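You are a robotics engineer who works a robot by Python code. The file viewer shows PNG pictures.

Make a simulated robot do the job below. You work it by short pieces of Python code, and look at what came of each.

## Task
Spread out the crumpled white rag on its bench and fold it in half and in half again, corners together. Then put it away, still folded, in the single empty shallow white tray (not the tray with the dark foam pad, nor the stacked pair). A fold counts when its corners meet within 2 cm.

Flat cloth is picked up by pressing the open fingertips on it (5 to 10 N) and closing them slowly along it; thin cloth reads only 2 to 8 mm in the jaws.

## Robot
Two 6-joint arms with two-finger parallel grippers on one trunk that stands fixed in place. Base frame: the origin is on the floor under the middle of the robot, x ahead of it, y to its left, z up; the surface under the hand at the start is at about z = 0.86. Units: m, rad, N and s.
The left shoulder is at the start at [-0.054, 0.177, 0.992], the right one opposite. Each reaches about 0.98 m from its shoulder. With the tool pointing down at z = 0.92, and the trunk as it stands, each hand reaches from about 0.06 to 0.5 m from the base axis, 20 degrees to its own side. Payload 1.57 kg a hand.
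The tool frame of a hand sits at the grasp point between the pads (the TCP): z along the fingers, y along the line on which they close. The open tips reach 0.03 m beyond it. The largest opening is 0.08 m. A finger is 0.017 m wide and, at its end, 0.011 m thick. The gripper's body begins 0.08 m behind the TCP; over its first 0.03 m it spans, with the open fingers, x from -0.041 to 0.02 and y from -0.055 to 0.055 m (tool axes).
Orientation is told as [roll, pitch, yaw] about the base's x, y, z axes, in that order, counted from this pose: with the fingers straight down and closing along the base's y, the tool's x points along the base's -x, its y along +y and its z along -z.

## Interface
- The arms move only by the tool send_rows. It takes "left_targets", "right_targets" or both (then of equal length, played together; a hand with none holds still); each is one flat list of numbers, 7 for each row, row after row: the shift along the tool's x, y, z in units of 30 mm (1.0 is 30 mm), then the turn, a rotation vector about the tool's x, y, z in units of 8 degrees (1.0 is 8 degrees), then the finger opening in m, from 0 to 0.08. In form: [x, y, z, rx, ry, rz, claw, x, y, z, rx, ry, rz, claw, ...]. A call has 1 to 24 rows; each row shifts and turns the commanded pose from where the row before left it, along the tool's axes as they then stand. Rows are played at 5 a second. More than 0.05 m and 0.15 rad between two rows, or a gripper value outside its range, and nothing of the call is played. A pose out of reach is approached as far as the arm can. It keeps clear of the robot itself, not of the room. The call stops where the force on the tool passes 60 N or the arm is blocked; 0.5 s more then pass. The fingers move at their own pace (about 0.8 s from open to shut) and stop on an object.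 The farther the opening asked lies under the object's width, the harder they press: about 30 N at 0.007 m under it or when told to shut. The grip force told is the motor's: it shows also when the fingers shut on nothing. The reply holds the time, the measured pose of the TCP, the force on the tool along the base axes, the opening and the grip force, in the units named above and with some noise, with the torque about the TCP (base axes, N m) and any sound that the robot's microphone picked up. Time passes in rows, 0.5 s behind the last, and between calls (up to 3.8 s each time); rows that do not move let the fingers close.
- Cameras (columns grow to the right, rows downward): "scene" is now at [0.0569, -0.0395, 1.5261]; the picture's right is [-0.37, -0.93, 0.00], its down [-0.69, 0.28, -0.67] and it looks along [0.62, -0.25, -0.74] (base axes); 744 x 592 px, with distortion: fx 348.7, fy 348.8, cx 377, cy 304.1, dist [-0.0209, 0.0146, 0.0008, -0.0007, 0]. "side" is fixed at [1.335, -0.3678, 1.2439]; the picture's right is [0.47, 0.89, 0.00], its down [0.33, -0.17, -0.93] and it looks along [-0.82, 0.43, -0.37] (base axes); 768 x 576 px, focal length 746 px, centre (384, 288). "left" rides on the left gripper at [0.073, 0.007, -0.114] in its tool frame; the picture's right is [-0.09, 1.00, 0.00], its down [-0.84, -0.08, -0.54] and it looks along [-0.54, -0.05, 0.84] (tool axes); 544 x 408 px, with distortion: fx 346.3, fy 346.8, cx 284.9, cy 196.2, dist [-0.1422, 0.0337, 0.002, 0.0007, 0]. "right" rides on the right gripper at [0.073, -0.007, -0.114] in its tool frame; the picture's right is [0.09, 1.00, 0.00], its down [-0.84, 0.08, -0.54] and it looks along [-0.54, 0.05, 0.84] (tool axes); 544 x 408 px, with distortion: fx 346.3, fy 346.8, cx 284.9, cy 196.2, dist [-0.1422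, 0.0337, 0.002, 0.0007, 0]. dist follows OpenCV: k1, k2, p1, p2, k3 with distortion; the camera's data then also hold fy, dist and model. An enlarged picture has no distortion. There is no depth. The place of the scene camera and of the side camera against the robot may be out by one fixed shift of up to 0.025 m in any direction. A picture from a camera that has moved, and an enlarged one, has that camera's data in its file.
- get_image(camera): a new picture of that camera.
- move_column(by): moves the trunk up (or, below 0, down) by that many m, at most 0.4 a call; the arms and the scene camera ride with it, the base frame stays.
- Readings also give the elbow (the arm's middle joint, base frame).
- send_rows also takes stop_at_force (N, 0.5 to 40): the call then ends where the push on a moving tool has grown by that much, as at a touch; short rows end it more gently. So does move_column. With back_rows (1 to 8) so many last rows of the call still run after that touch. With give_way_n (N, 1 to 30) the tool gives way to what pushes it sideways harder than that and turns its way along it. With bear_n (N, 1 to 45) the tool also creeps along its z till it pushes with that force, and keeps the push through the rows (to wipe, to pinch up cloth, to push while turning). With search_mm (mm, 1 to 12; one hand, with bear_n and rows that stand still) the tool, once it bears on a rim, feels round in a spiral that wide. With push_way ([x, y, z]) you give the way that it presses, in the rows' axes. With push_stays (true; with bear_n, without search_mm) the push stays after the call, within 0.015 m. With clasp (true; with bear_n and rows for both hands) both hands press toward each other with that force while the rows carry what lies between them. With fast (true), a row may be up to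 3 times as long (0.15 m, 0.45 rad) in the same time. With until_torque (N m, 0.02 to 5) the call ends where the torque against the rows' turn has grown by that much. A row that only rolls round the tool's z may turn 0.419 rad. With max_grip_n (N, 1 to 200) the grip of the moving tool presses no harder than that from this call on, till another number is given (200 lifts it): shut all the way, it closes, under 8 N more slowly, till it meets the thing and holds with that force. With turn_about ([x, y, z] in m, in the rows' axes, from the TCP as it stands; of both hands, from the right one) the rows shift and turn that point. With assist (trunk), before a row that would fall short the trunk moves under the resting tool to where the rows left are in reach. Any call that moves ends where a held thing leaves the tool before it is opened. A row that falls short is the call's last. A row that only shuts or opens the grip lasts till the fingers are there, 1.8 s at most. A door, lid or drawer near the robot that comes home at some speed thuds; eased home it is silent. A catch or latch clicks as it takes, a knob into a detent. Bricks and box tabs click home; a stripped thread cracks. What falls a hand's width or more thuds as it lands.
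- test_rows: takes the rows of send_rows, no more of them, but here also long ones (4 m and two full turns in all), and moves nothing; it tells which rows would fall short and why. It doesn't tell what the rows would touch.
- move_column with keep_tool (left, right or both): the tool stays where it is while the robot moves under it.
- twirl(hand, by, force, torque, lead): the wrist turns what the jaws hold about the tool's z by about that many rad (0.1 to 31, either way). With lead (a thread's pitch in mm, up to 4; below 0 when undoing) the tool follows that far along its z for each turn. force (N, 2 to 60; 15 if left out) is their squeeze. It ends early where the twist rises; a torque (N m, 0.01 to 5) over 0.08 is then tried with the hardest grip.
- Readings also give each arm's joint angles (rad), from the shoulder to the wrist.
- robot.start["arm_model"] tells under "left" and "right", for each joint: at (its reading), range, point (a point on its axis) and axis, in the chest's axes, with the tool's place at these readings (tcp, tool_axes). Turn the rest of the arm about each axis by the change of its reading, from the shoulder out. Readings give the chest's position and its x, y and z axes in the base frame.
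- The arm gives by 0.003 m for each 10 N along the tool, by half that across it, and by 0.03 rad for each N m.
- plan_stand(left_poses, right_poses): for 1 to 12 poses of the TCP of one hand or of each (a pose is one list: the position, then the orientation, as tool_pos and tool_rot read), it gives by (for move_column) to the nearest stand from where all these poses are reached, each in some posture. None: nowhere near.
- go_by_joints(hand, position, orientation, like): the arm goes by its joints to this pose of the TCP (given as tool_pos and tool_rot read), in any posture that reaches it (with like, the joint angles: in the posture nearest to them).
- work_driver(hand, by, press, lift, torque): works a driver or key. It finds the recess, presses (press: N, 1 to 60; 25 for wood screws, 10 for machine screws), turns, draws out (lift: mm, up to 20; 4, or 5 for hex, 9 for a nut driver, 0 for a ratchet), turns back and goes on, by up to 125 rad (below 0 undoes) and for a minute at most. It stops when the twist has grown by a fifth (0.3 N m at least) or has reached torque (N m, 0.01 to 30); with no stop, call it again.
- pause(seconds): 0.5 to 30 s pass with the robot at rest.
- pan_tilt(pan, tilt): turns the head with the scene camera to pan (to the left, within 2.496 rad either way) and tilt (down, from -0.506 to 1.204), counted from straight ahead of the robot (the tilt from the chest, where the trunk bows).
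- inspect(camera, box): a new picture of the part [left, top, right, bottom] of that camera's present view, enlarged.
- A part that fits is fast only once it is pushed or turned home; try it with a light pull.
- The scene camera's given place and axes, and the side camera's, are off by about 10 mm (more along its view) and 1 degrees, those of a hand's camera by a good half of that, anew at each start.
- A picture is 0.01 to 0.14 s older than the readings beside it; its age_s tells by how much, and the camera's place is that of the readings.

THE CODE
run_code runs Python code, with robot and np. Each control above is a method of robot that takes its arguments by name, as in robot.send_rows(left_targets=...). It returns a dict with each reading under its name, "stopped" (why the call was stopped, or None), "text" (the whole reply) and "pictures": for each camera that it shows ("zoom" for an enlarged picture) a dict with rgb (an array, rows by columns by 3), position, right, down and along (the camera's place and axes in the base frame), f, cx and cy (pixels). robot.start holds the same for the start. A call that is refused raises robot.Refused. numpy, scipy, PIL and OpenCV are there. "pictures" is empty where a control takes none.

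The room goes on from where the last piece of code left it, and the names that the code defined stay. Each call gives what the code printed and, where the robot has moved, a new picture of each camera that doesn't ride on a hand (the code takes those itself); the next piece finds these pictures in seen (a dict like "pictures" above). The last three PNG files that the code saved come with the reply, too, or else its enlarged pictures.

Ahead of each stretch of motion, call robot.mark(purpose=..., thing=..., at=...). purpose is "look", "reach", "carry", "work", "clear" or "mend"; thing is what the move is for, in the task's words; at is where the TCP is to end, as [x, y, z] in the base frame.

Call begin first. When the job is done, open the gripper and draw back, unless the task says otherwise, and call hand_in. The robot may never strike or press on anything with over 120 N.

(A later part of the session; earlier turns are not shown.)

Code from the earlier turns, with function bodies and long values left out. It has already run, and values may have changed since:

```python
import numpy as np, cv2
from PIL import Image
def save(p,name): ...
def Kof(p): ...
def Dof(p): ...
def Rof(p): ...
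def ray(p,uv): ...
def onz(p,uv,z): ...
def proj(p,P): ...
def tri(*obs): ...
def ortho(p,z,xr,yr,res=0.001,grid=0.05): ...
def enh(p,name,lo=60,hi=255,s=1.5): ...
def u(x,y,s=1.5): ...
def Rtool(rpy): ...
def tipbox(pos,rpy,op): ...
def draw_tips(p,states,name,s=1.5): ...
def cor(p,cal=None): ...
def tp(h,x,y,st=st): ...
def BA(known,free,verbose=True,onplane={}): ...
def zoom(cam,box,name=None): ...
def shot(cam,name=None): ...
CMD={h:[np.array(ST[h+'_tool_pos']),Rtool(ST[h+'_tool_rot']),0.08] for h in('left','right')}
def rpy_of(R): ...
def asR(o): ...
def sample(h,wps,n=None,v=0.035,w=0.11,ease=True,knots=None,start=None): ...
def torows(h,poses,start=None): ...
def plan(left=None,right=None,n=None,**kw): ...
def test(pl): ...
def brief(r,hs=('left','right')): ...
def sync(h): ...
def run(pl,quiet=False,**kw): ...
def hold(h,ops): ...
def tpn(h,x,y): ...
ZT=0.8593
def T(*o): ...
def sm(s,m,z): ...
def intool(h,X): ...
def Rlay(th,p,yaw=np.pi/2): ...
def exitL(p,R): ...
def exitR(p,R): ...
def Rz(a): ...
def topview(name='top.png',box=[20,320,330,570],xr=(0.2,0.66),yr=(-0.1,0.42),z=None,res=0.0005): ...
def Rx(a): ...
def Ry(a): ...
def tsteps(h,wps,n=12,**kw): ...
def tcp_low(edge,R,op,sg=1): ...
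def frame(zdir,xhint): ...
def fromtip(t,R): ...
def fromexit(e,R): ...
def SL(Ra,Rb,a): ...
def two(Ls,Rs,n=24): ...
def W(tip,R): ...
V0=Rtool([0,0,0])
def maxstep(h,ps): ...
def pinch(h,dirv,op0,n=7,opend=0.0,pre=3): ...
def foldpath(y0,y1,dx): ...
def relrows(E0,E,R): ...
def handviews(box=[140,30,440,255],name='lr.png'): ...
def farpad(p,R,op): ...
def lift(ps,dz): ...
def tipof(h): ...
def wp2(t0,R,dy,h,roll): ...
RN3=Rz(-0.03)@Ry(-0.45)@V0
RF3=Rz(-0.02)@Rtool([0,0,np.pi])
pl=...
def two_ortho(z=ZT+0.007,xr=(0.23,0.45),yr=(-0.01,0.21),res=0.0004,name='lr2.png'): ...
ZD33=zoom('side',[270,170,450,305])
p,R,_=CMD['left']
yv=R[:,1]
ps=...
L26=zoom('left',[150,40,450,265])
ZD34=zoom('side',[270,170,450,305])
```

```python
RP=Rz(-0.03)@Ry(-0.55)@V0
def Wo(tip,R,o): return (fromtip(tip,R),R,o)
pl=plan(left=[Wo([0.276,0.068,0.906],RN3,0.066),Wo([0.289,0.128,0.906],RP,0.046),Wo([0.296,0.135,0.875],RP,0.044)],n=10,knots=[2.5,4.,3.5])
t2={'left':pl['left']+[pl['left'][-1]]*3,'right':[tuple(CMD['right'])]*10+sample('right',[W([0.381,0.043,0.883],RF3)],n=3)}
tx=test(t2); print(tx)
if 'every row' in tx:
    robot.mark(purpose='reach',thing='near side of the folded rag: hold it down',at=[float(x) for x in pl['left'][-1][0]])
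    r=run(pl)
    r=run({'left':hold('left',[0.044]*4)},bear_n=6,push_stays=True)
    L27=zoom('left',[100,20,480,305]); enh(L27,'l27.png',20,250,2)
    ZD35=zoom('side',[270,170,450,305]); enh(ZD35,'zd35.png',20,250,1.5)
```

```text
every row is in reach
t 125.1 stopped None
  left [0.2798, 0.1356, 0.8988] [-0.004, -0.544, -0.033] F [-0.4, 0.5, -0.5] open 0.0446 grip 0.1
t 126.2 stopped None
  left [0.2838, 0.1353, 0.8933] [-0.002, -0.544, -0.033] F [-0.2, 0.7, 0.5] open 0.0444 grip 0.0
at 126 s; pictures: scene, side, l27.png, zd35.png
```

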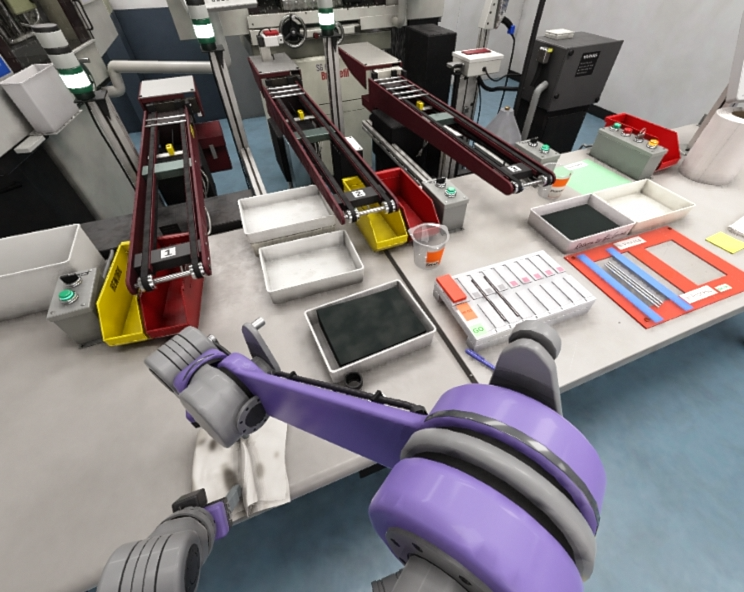

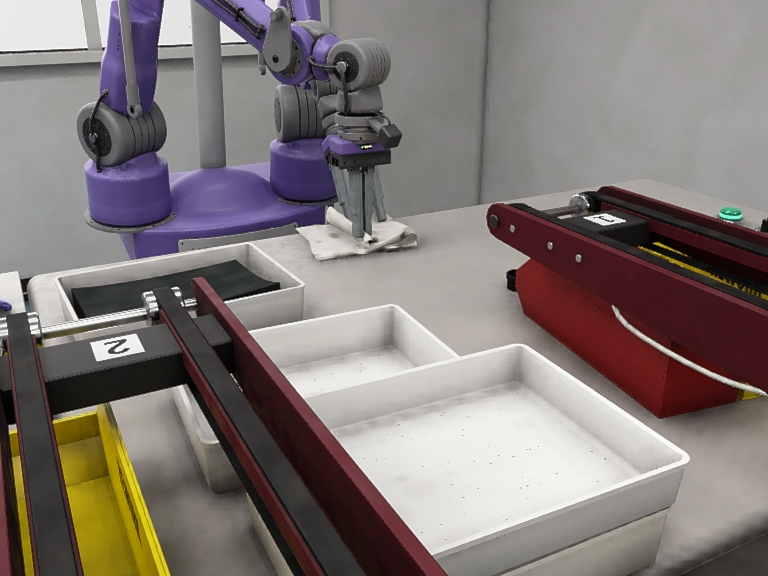

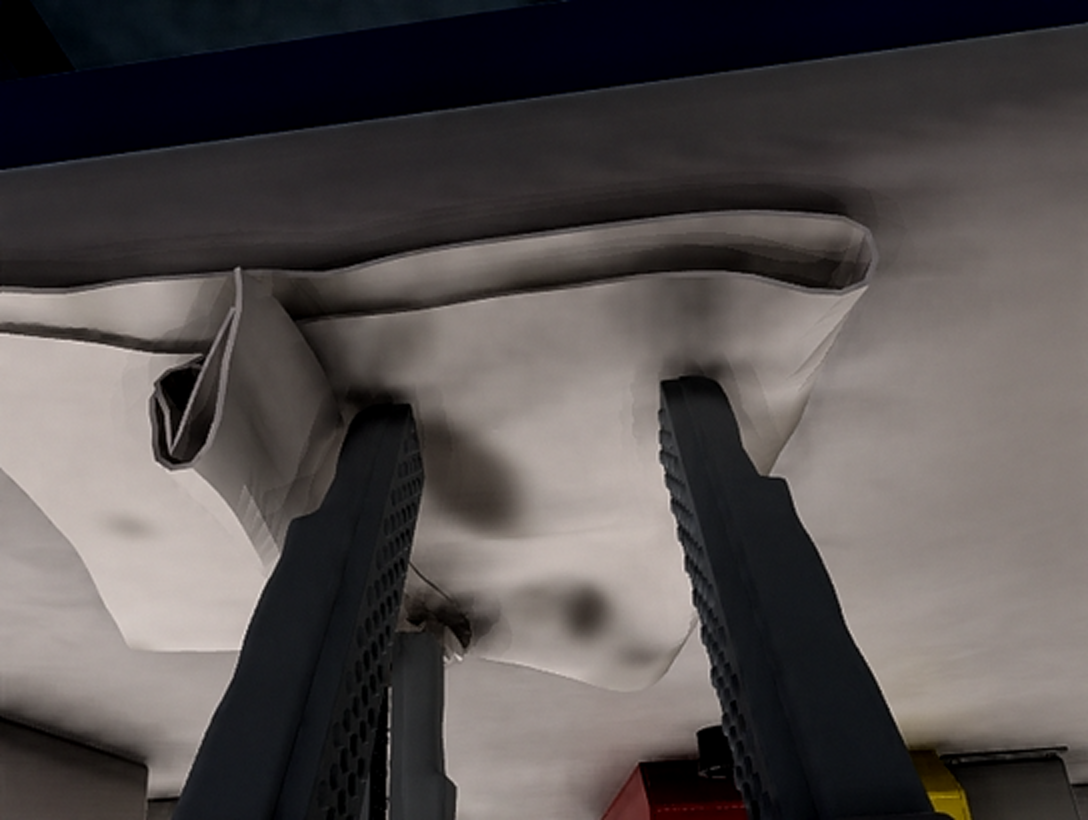

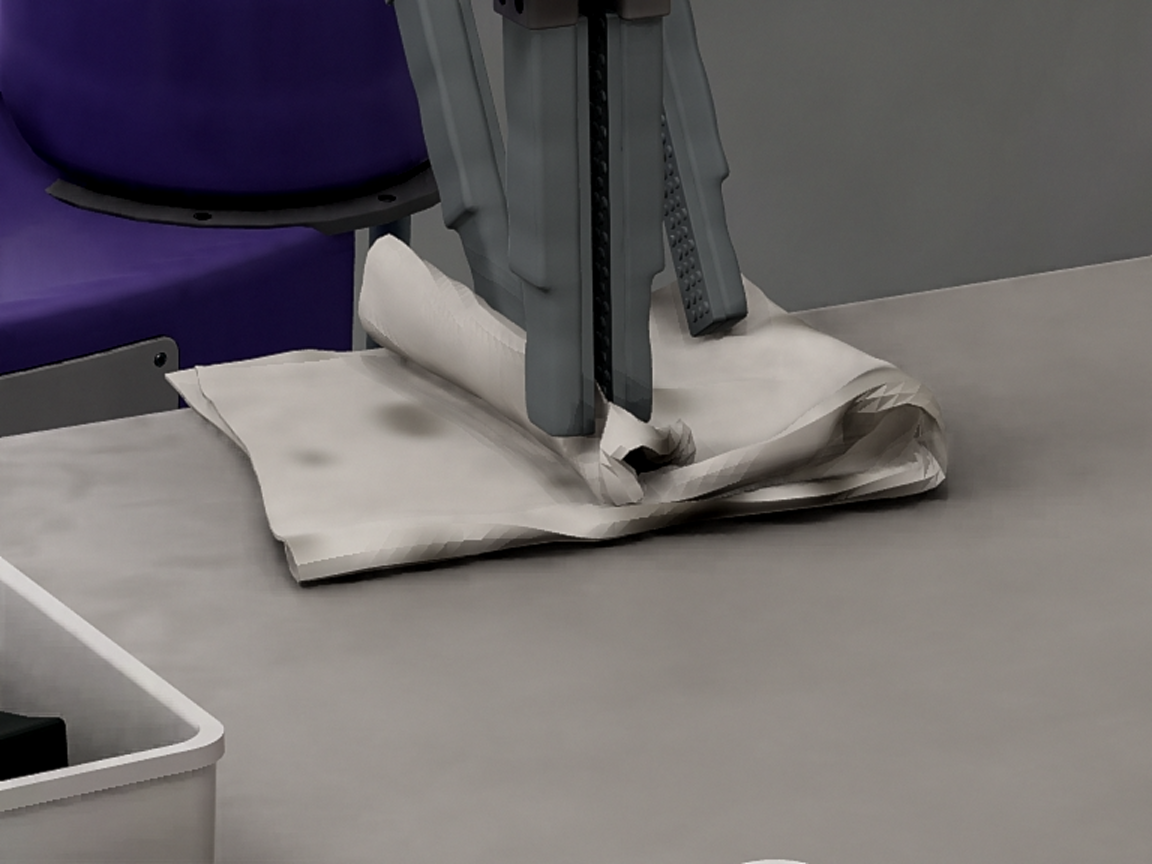

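```python
robot.mark(purpose='work',thing='folded rag: hold its near side and draw the far end home',at=[0.381,0.048,0.911])
r=run({'left':hold('left',[0.044]*4)},bear_n=6,push_stays=True)
if r['left_contact_force'][2]>3:
    pl=plan(right=[W([0.3815,0.049,0.881],RF3)],n=6,ease=False)
    r=run(pl,stop_at_force=4); brief(r)
    L28,R28=two_ortho()
    ZD36=zoom('side',[270,170,450,305]); enh(ZD36,'zd36.png',20,250,1.5)
    Z36=topview(box=[160,390,330,550],xr=(0.22,0.46),yr=(-0.03,0.21),res=0.0003,z=ZT+0.005)
```

```text
t 127.2 stopped None
  left [0.2843, 0.1349, 0.8924] [-0.002, -0.544, -0.033] F [-0.4, 0.8, 5.6] open 0.0446 grip 0.0
t 129.0 stopped None
  right [0.3809, 0.0504, 0.9107] [-0.003, 0.002, 3.12] F [-0.9, 1.8, 0.2] open 0.0032 grip 9.7
t 129.0 stopped None
  left [0.2845, 0.1344, 0.8925] [-0.002, -0.545, -0.033] F [0.2, -0.9, 6.3] open 0.0442 grip 0.0
  right [0.3809, 0.0504, 0.9107] [-0.003, 0.002, 3.12] F [-0.9, 1.8, 0.2] open 0.0032 grip 9.7
at 129 s; pictures: scene, side, lr2.png, zd36.png, top.png
```

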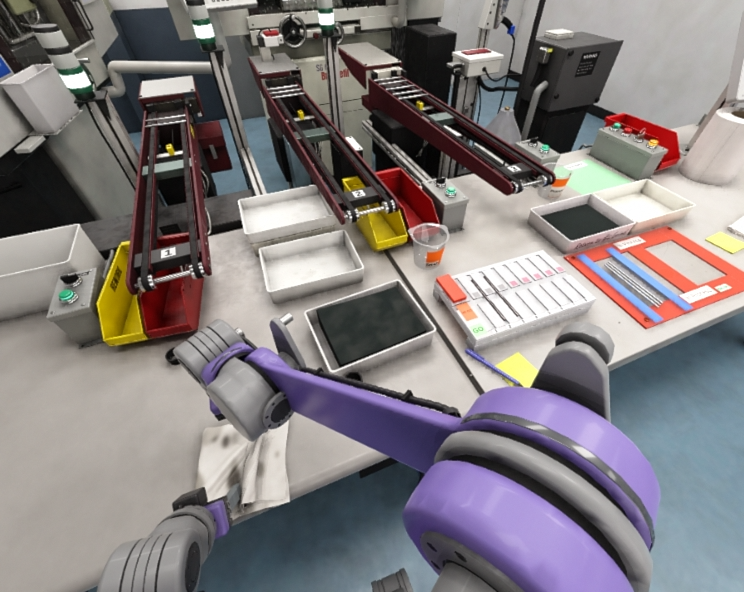

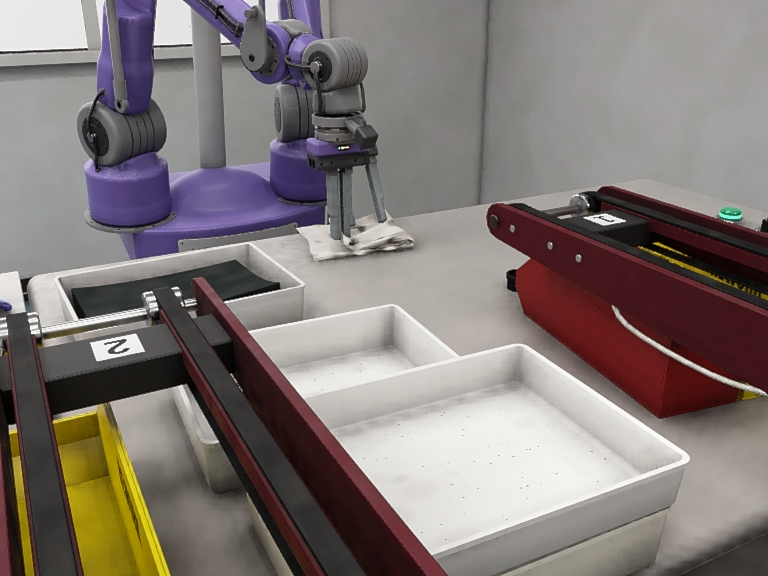

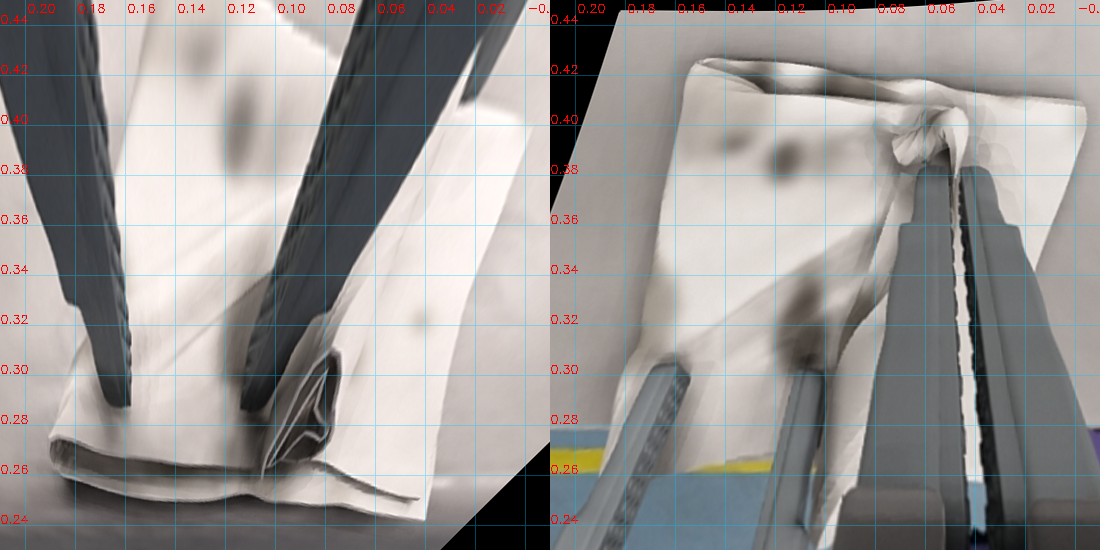

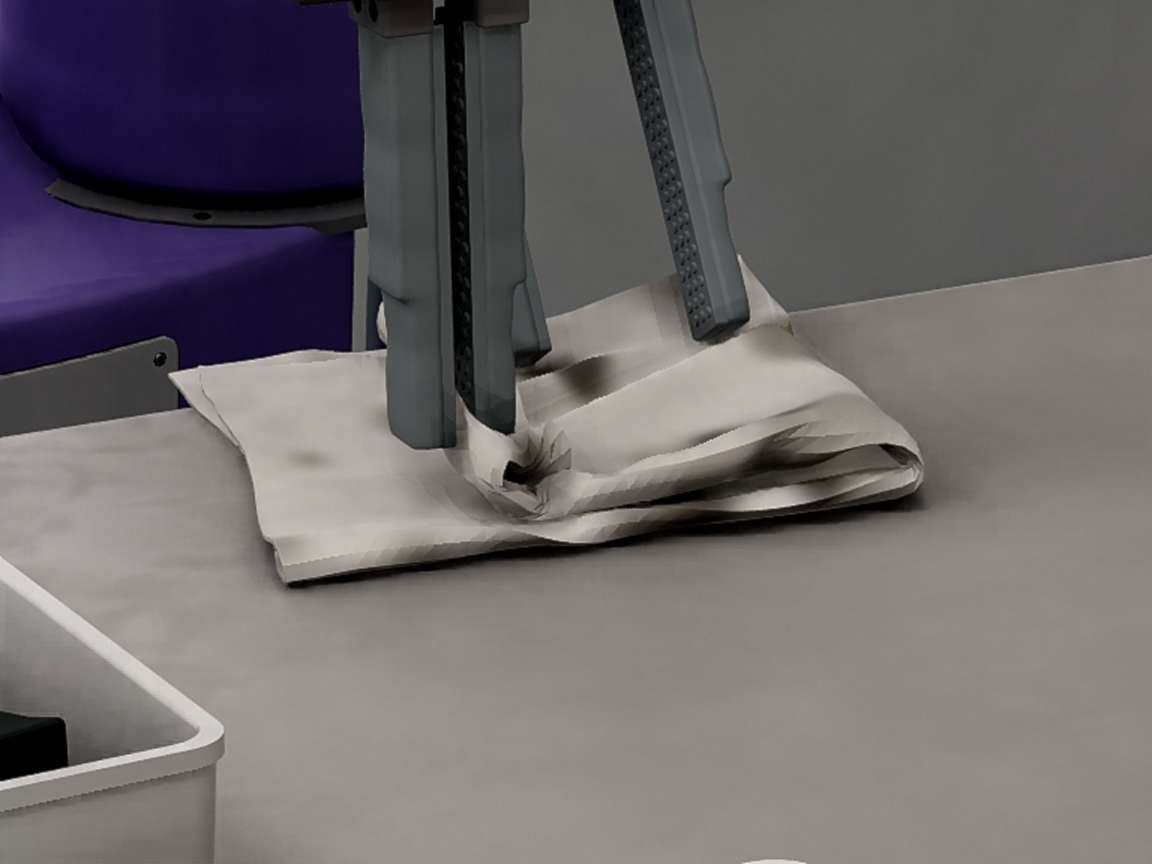

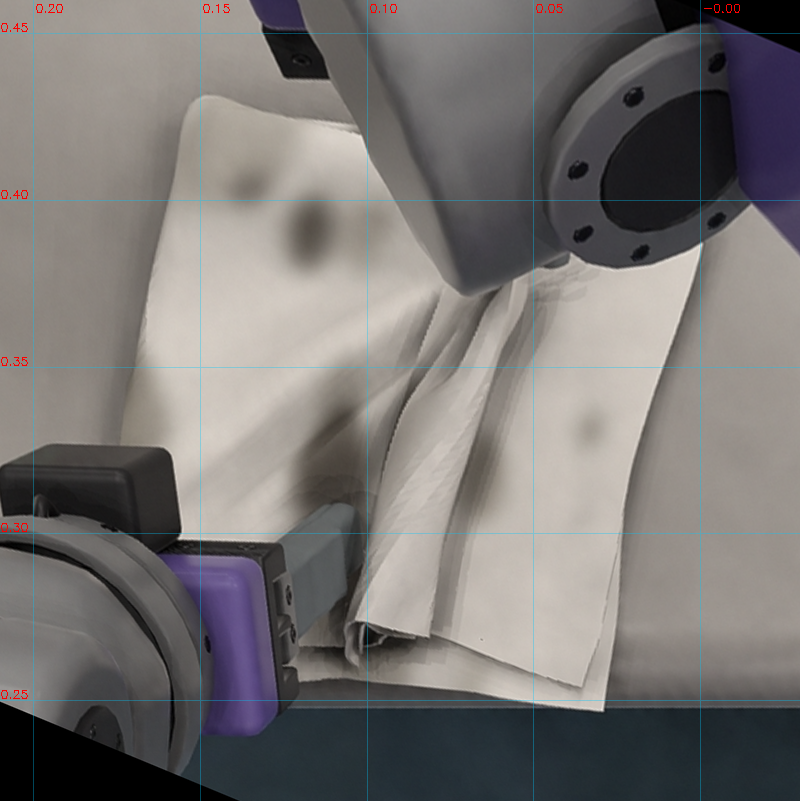

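```python
p,R,_=CMD['right']; yv=np.array([0,1.,0])
ps=[(p+[0,0,0.001],R,0.018),(p+[0,0,0.002],R,0.036),(p-0.004*yv+[0,0,0.002],R,0.054),(p-0.01*yv+[0,0,0.002],R,0.068),(p-0.014*yv+[0,0,0.002],R,0.074)]
robot.mark(purpose='clear',thing='far end of the folded rag',at=[float(x) for x in ps[-1][0]])
r=run({'right':ps})
```

```text
t 130.3 stopped None
  right [0.3812, 0.0371, 0.9128] [0.004, -0.002, 3.116] F [0.7, 0.2, -0.5] open 0.0734 grip 0.1
at 130 s; pictures: scene, side
```

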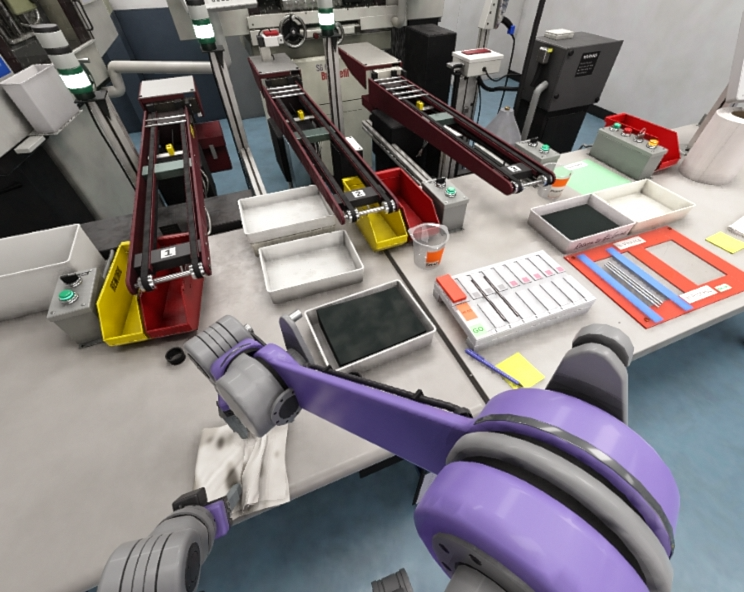

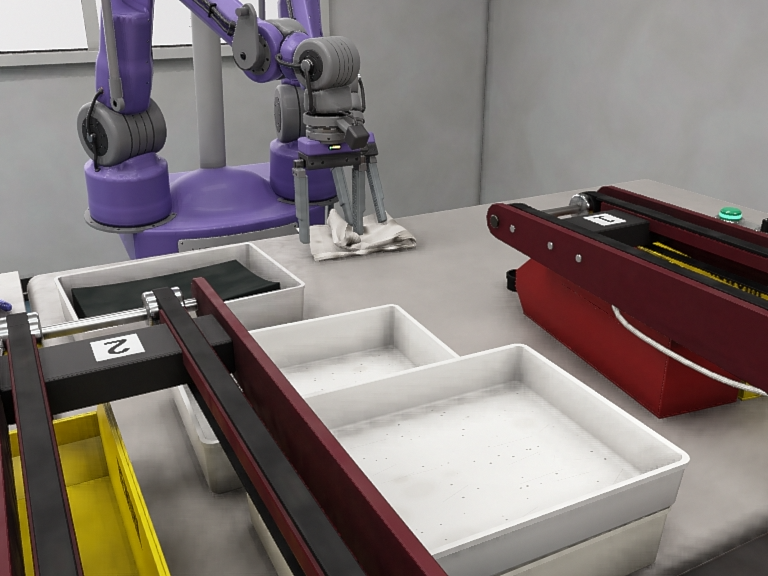

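```python
L29,R29=handviews([90,10,470,295])
ZD37=zoom('side',[270,170,450,305]); enh(ZD37,'zd37.png',20,250,1.5)
Z37=topview(box=[160,390,330,550],xr=(0.22,0.46),yr=(-0.03,0.21),res=0.0003,z=ZT+0.005)
```

```text
at 130 s; pictures: lr.png, zd37.png, top.png
```

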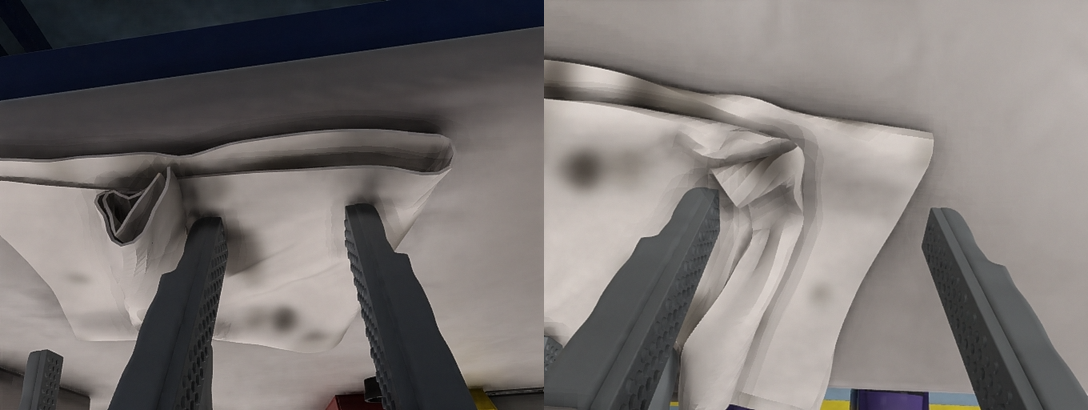

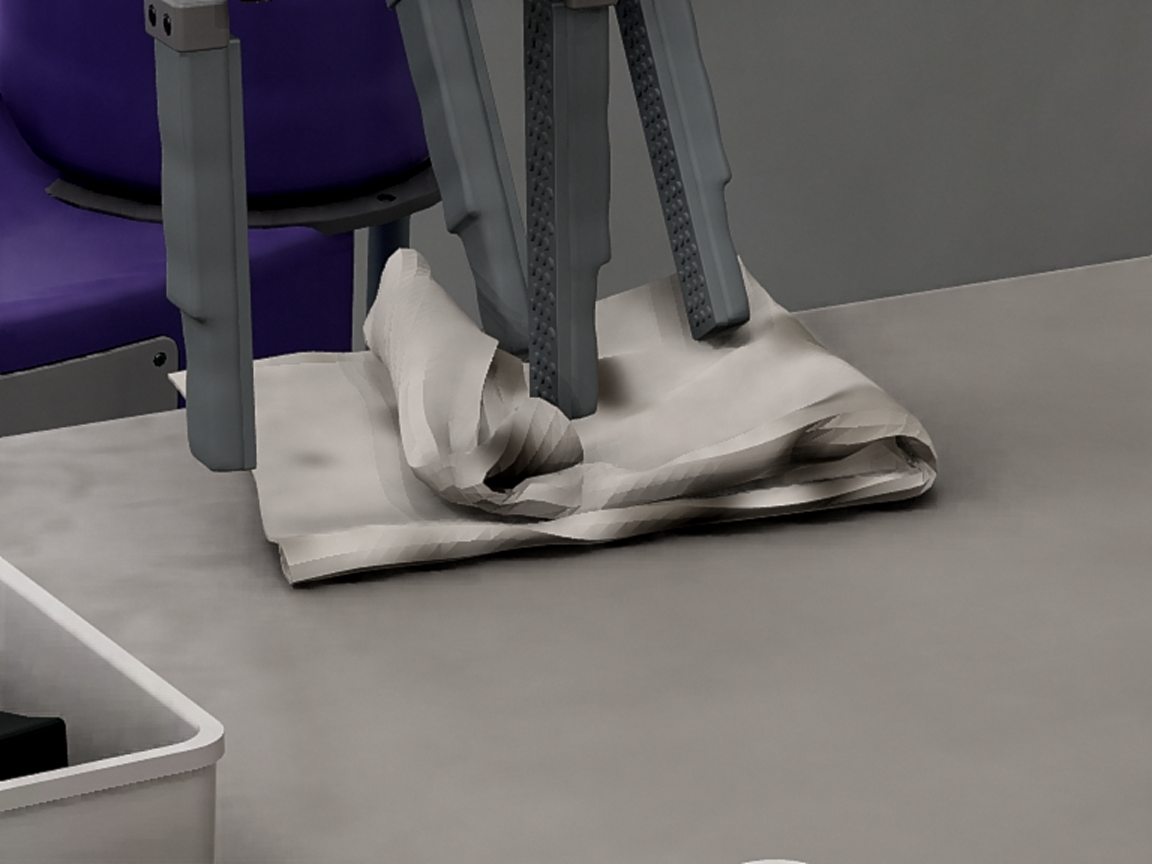

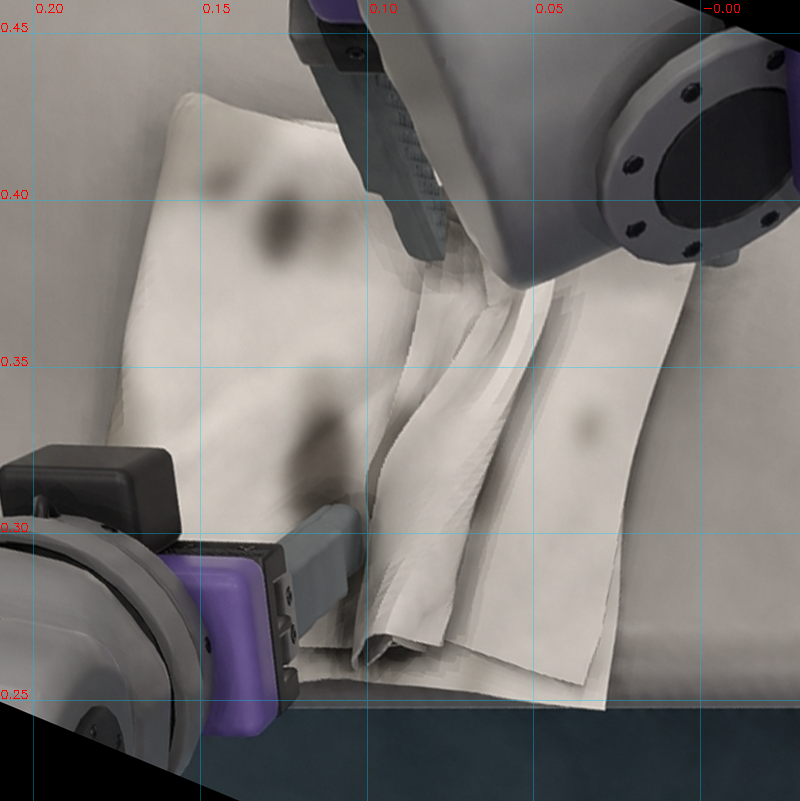

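```python
R30=zoom('right',[150,70,370,290]); enh(R30,'r30.png',30,230,2)
L30=zoom('left',[110,90,290,270]); enh(L30,'l30.png',10,170,2)
ZD38=zoom('side',[300,190,396,262]); enh(ZD38,'zd38.png',30,230,1.5)
```

```text
at 130 s; pictures: r30.png, l30.png, zd38.png
```

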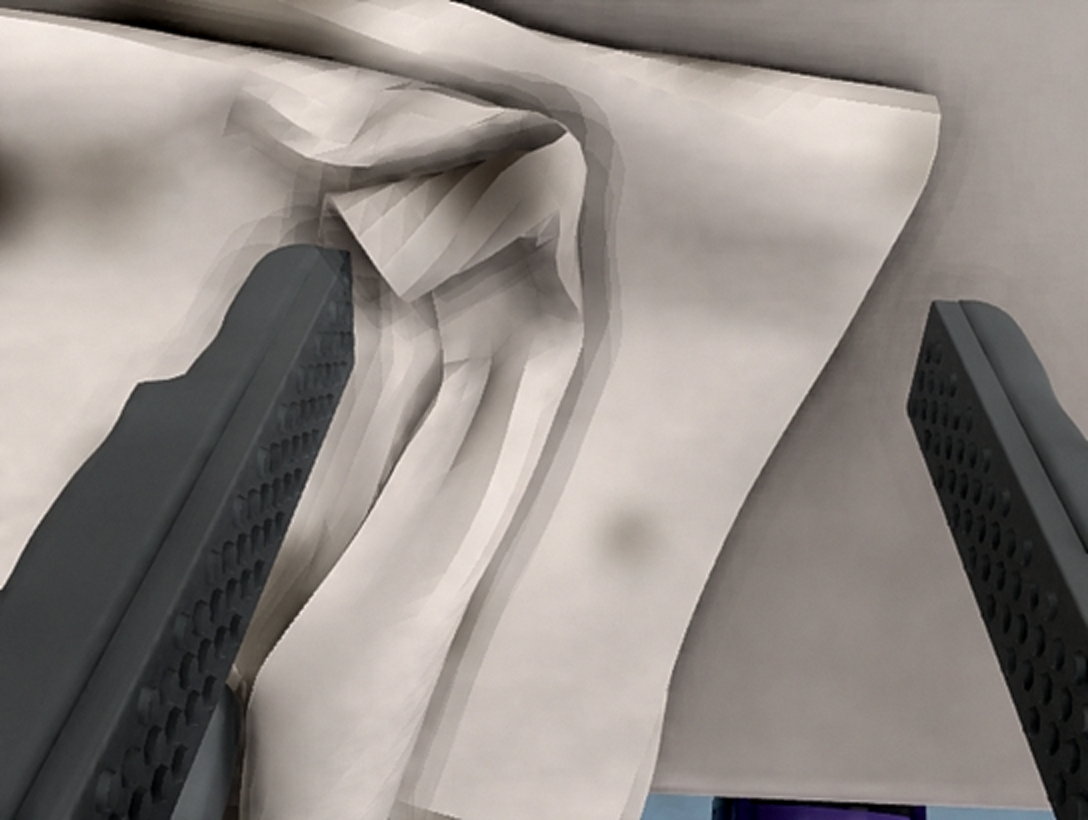

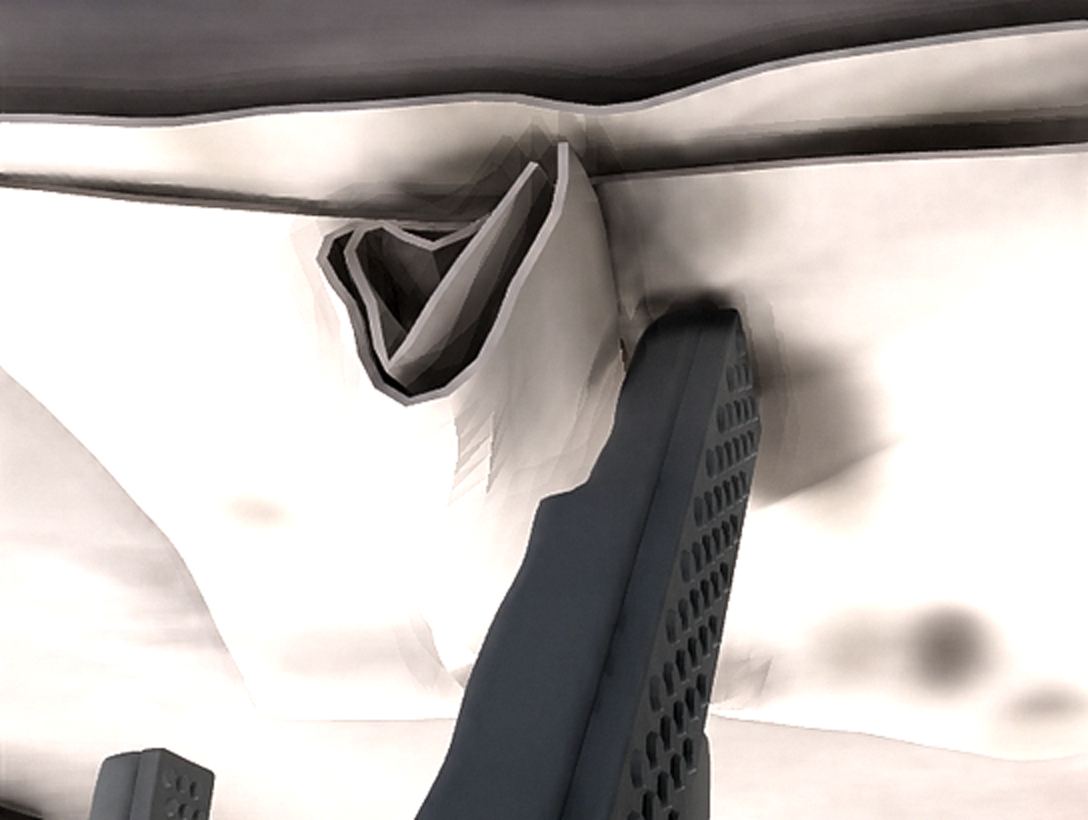

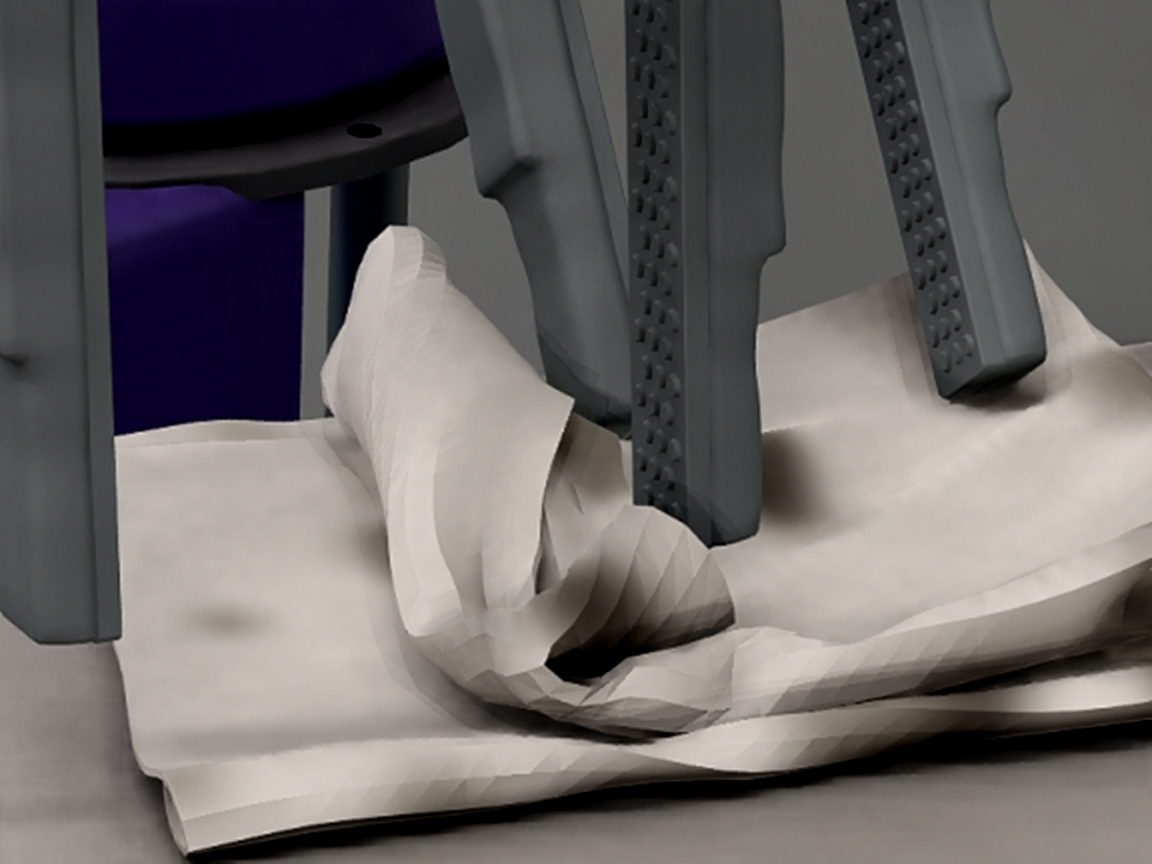

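```python
for nm,o in {'tipTop':[(R30,u(405,300,2)),(ZD38,u(640,505))],'tipLow':[(R30,u(330,198,2)),(ZD38,u(735,610))],'front':[(R30,u(565,133,2)),(ZD38,u(548,668))],'edge':[(R30,u(235,125,2)),(ZD38,u(860,640))],'lowerEnd':[(R30,u(938,100,2)),(ZD38,u(188,852))],
 'nearTop':[(L30,u(410,402,2)),(ZD38,u(395,227))],'nearFront':[(L30,u(320,258,2)),(ZD38,u(322,375))]}.items():
    X,e=T(*o); print(nm,X.round(4),e)
print(onz(cor(L30),u(563,143,2),0.866).round(4),onz(cor(L30),u(533,163,2),0.866).round(4),onz(cor(L30),u(563,143,2),0.872).round(4))
```

```text
tipTop [0.3865 0.066  0.8884] [array([-4.5, -2.5]), array([-7.1, -0.1])]
tipLow [0.3935 0.0766 0.875 ] [array([-0.9, -0.4]), array([-1.7,  0.3])]
front [0.4042 0.0463 0.8757] [array([0.1, 0.1]), array([-0.2,  0.3])]
edge [0.4012 0.0896 0.8712] [array([-3. , -1.3]), array([-4.5,  0.9])]
lowerEnd [ 0.4079 -0.0034  0.8616] [array([-0., -0.]), array([-0.5,  0.3])]
nearTop [0.2618 0.0909 0.8883] [array([-5.5, -0.2]), array([4. , 0.5])]
nearFront [0.2647 0.0783 0.8697] [array([-6.6, -0.1]), array([5.2, 1. ])]
[0.2573 0.1057 0.866 ] [0.2596 0.1021 0.866 ] [0.2503 0.1086 0.872 ]
at 130 s; pictures: none, as the robot has not moved
```

```python
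def padL(p,R,op):  # place the pad of the finger on the robot's left (+y) at p
    yv=R[:,1]*np.sign(R[1,1]); return np.array(p)-0.03*R[:,2]-op/2*yv
op=0.074
a=sample('right',[(padL([0.384,0.085,0.883],RF3,op),RF3,op),(padL([0.386,0.088,0.8755],RF3,op),RF3,op)],n=3,ease=False)
b=sample('right',[(padL([0.394,0.055,0.8765],RF3,op),RF3,op),(padL([0.397,0.018,0.8755],RF3,op),RF3,op)],n=9,start=list(a[-1]))
pl={'right':a+b}
tx=test(pl); print(tx)
if 'every row' in tx:
    robot.mark(purpose='mend',thing='rolled hem of the folded rag: brush it flat',at=[float(x) for x in b[-1][0]])
    r=run(pl); brief(r)
```

```text
every row is in reach
t 133.2 stopped None
  right [0.3952, -0.0192, 0.9036] [0.004, -0.002, 3.116] F [0.4, 0.3, 0.0] open 0.0734 grip 0.1
t 133.2 stopped None
  left [0.2845, 0.1346, 0.8925] [-0.002, -0.545, -0.033] F [-0.3, 0.2, 6.4] open 0.0443 grip 0.2
  right [0.3952, -0.0192, 0.9036] [0.004, -0.002, 3.116] F [0.4, 0.3, 0.0] open 0.0734 grip 0.1
at 133 s; pictures: scene, side
```

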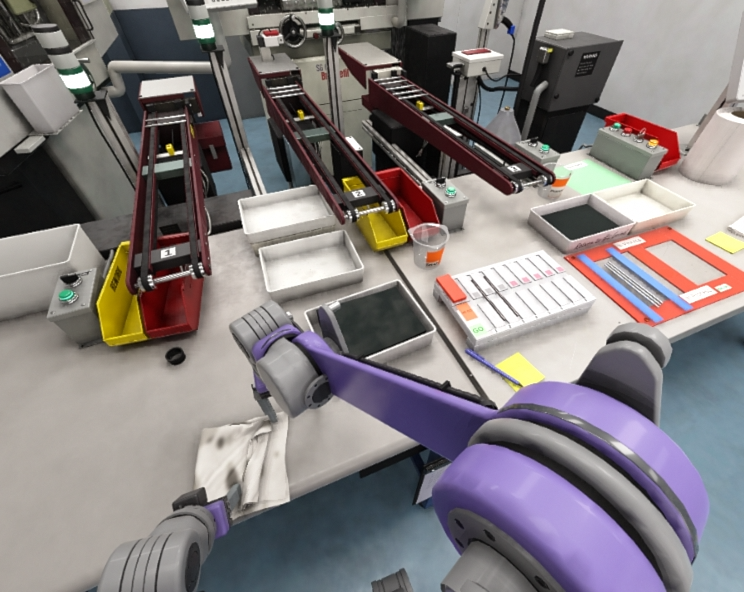

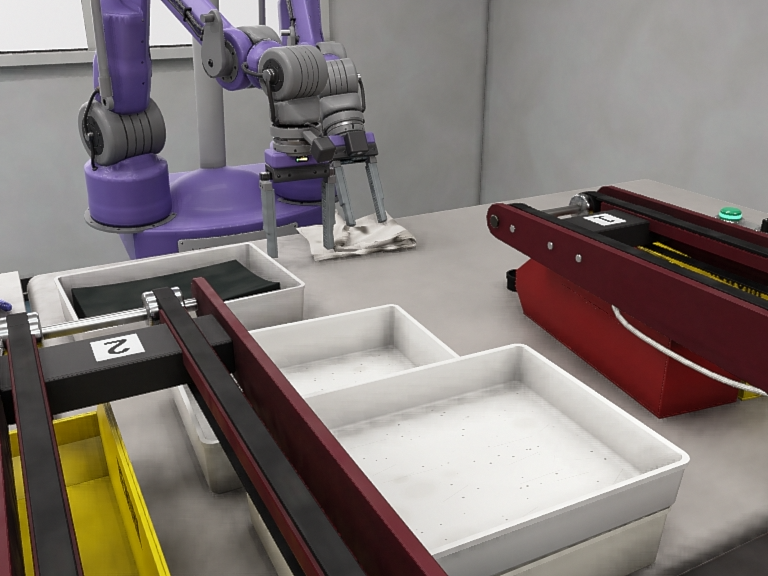

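```python
L31,R31=handviews([40,10,440,310])
ZD39=zoom('side',[270,170,450,305]); enh(ZD39,'zd39.png',20,250,1.5)
Z39=topview(box=[160,390,330,550],xr=(0.22,0.46),yr=(-0.03,0.21),res=0.0003,z=ZT+0.005)
```

```text
at 133 s; pictures: lr.png, zd39.png, top.png
```

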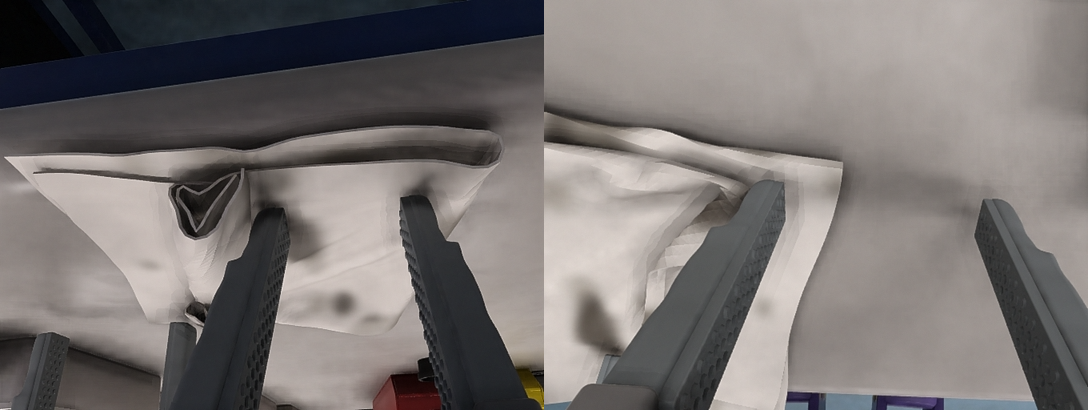

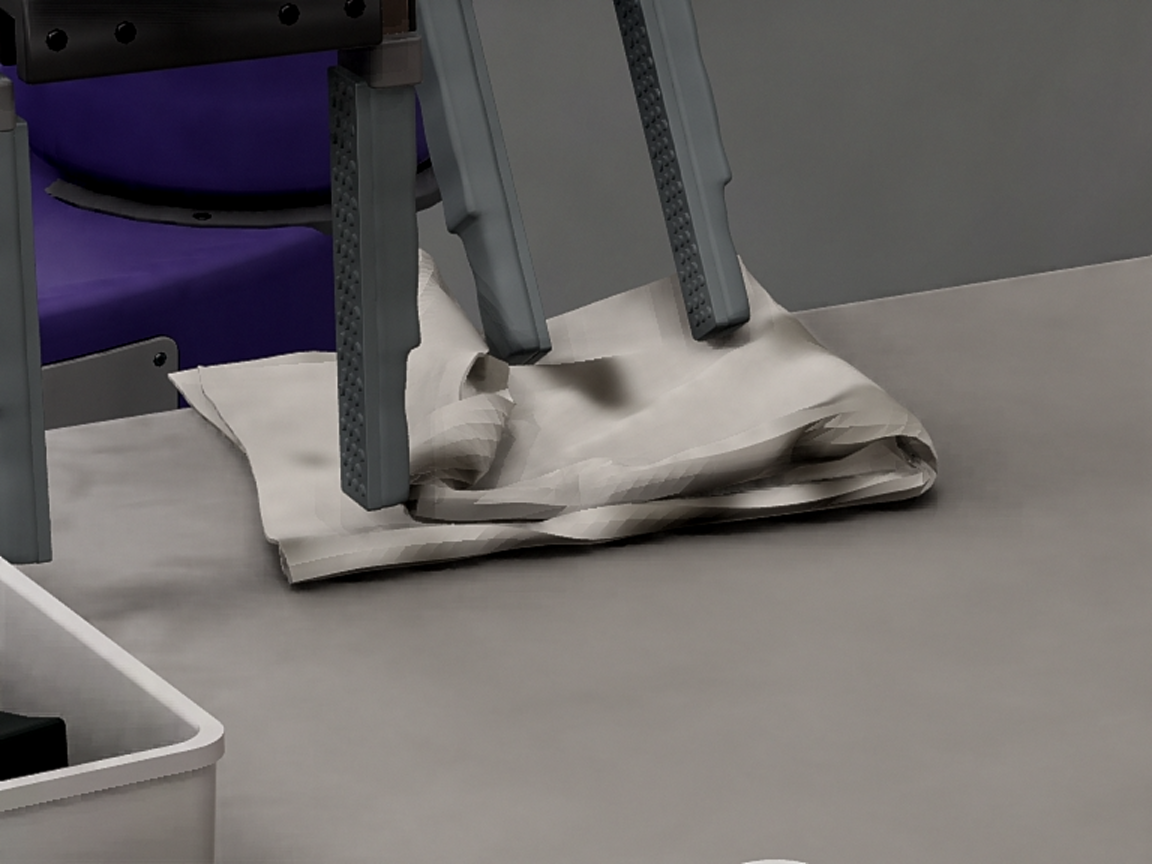

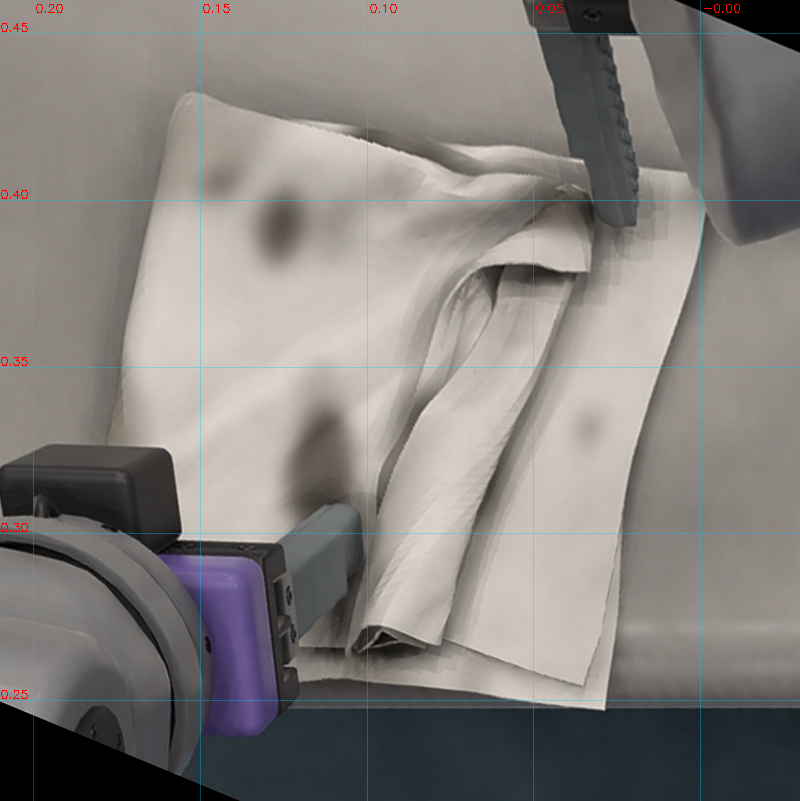

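```python
Z40=zoom('scene',[205,405,305,505]); enh(Z40,'z40.png',60,240,1.5)
ZD40=zoom('side',[305,200,385,260]); enh(ZD40,'zd40.png',30,230,1.5)
R32=zoom('right',[70,110,250,300]); enh(R32,'r32.png',30,250,2)
```

```text
at 133 s; pictures: z40.png, zd40.png, r32.png
```

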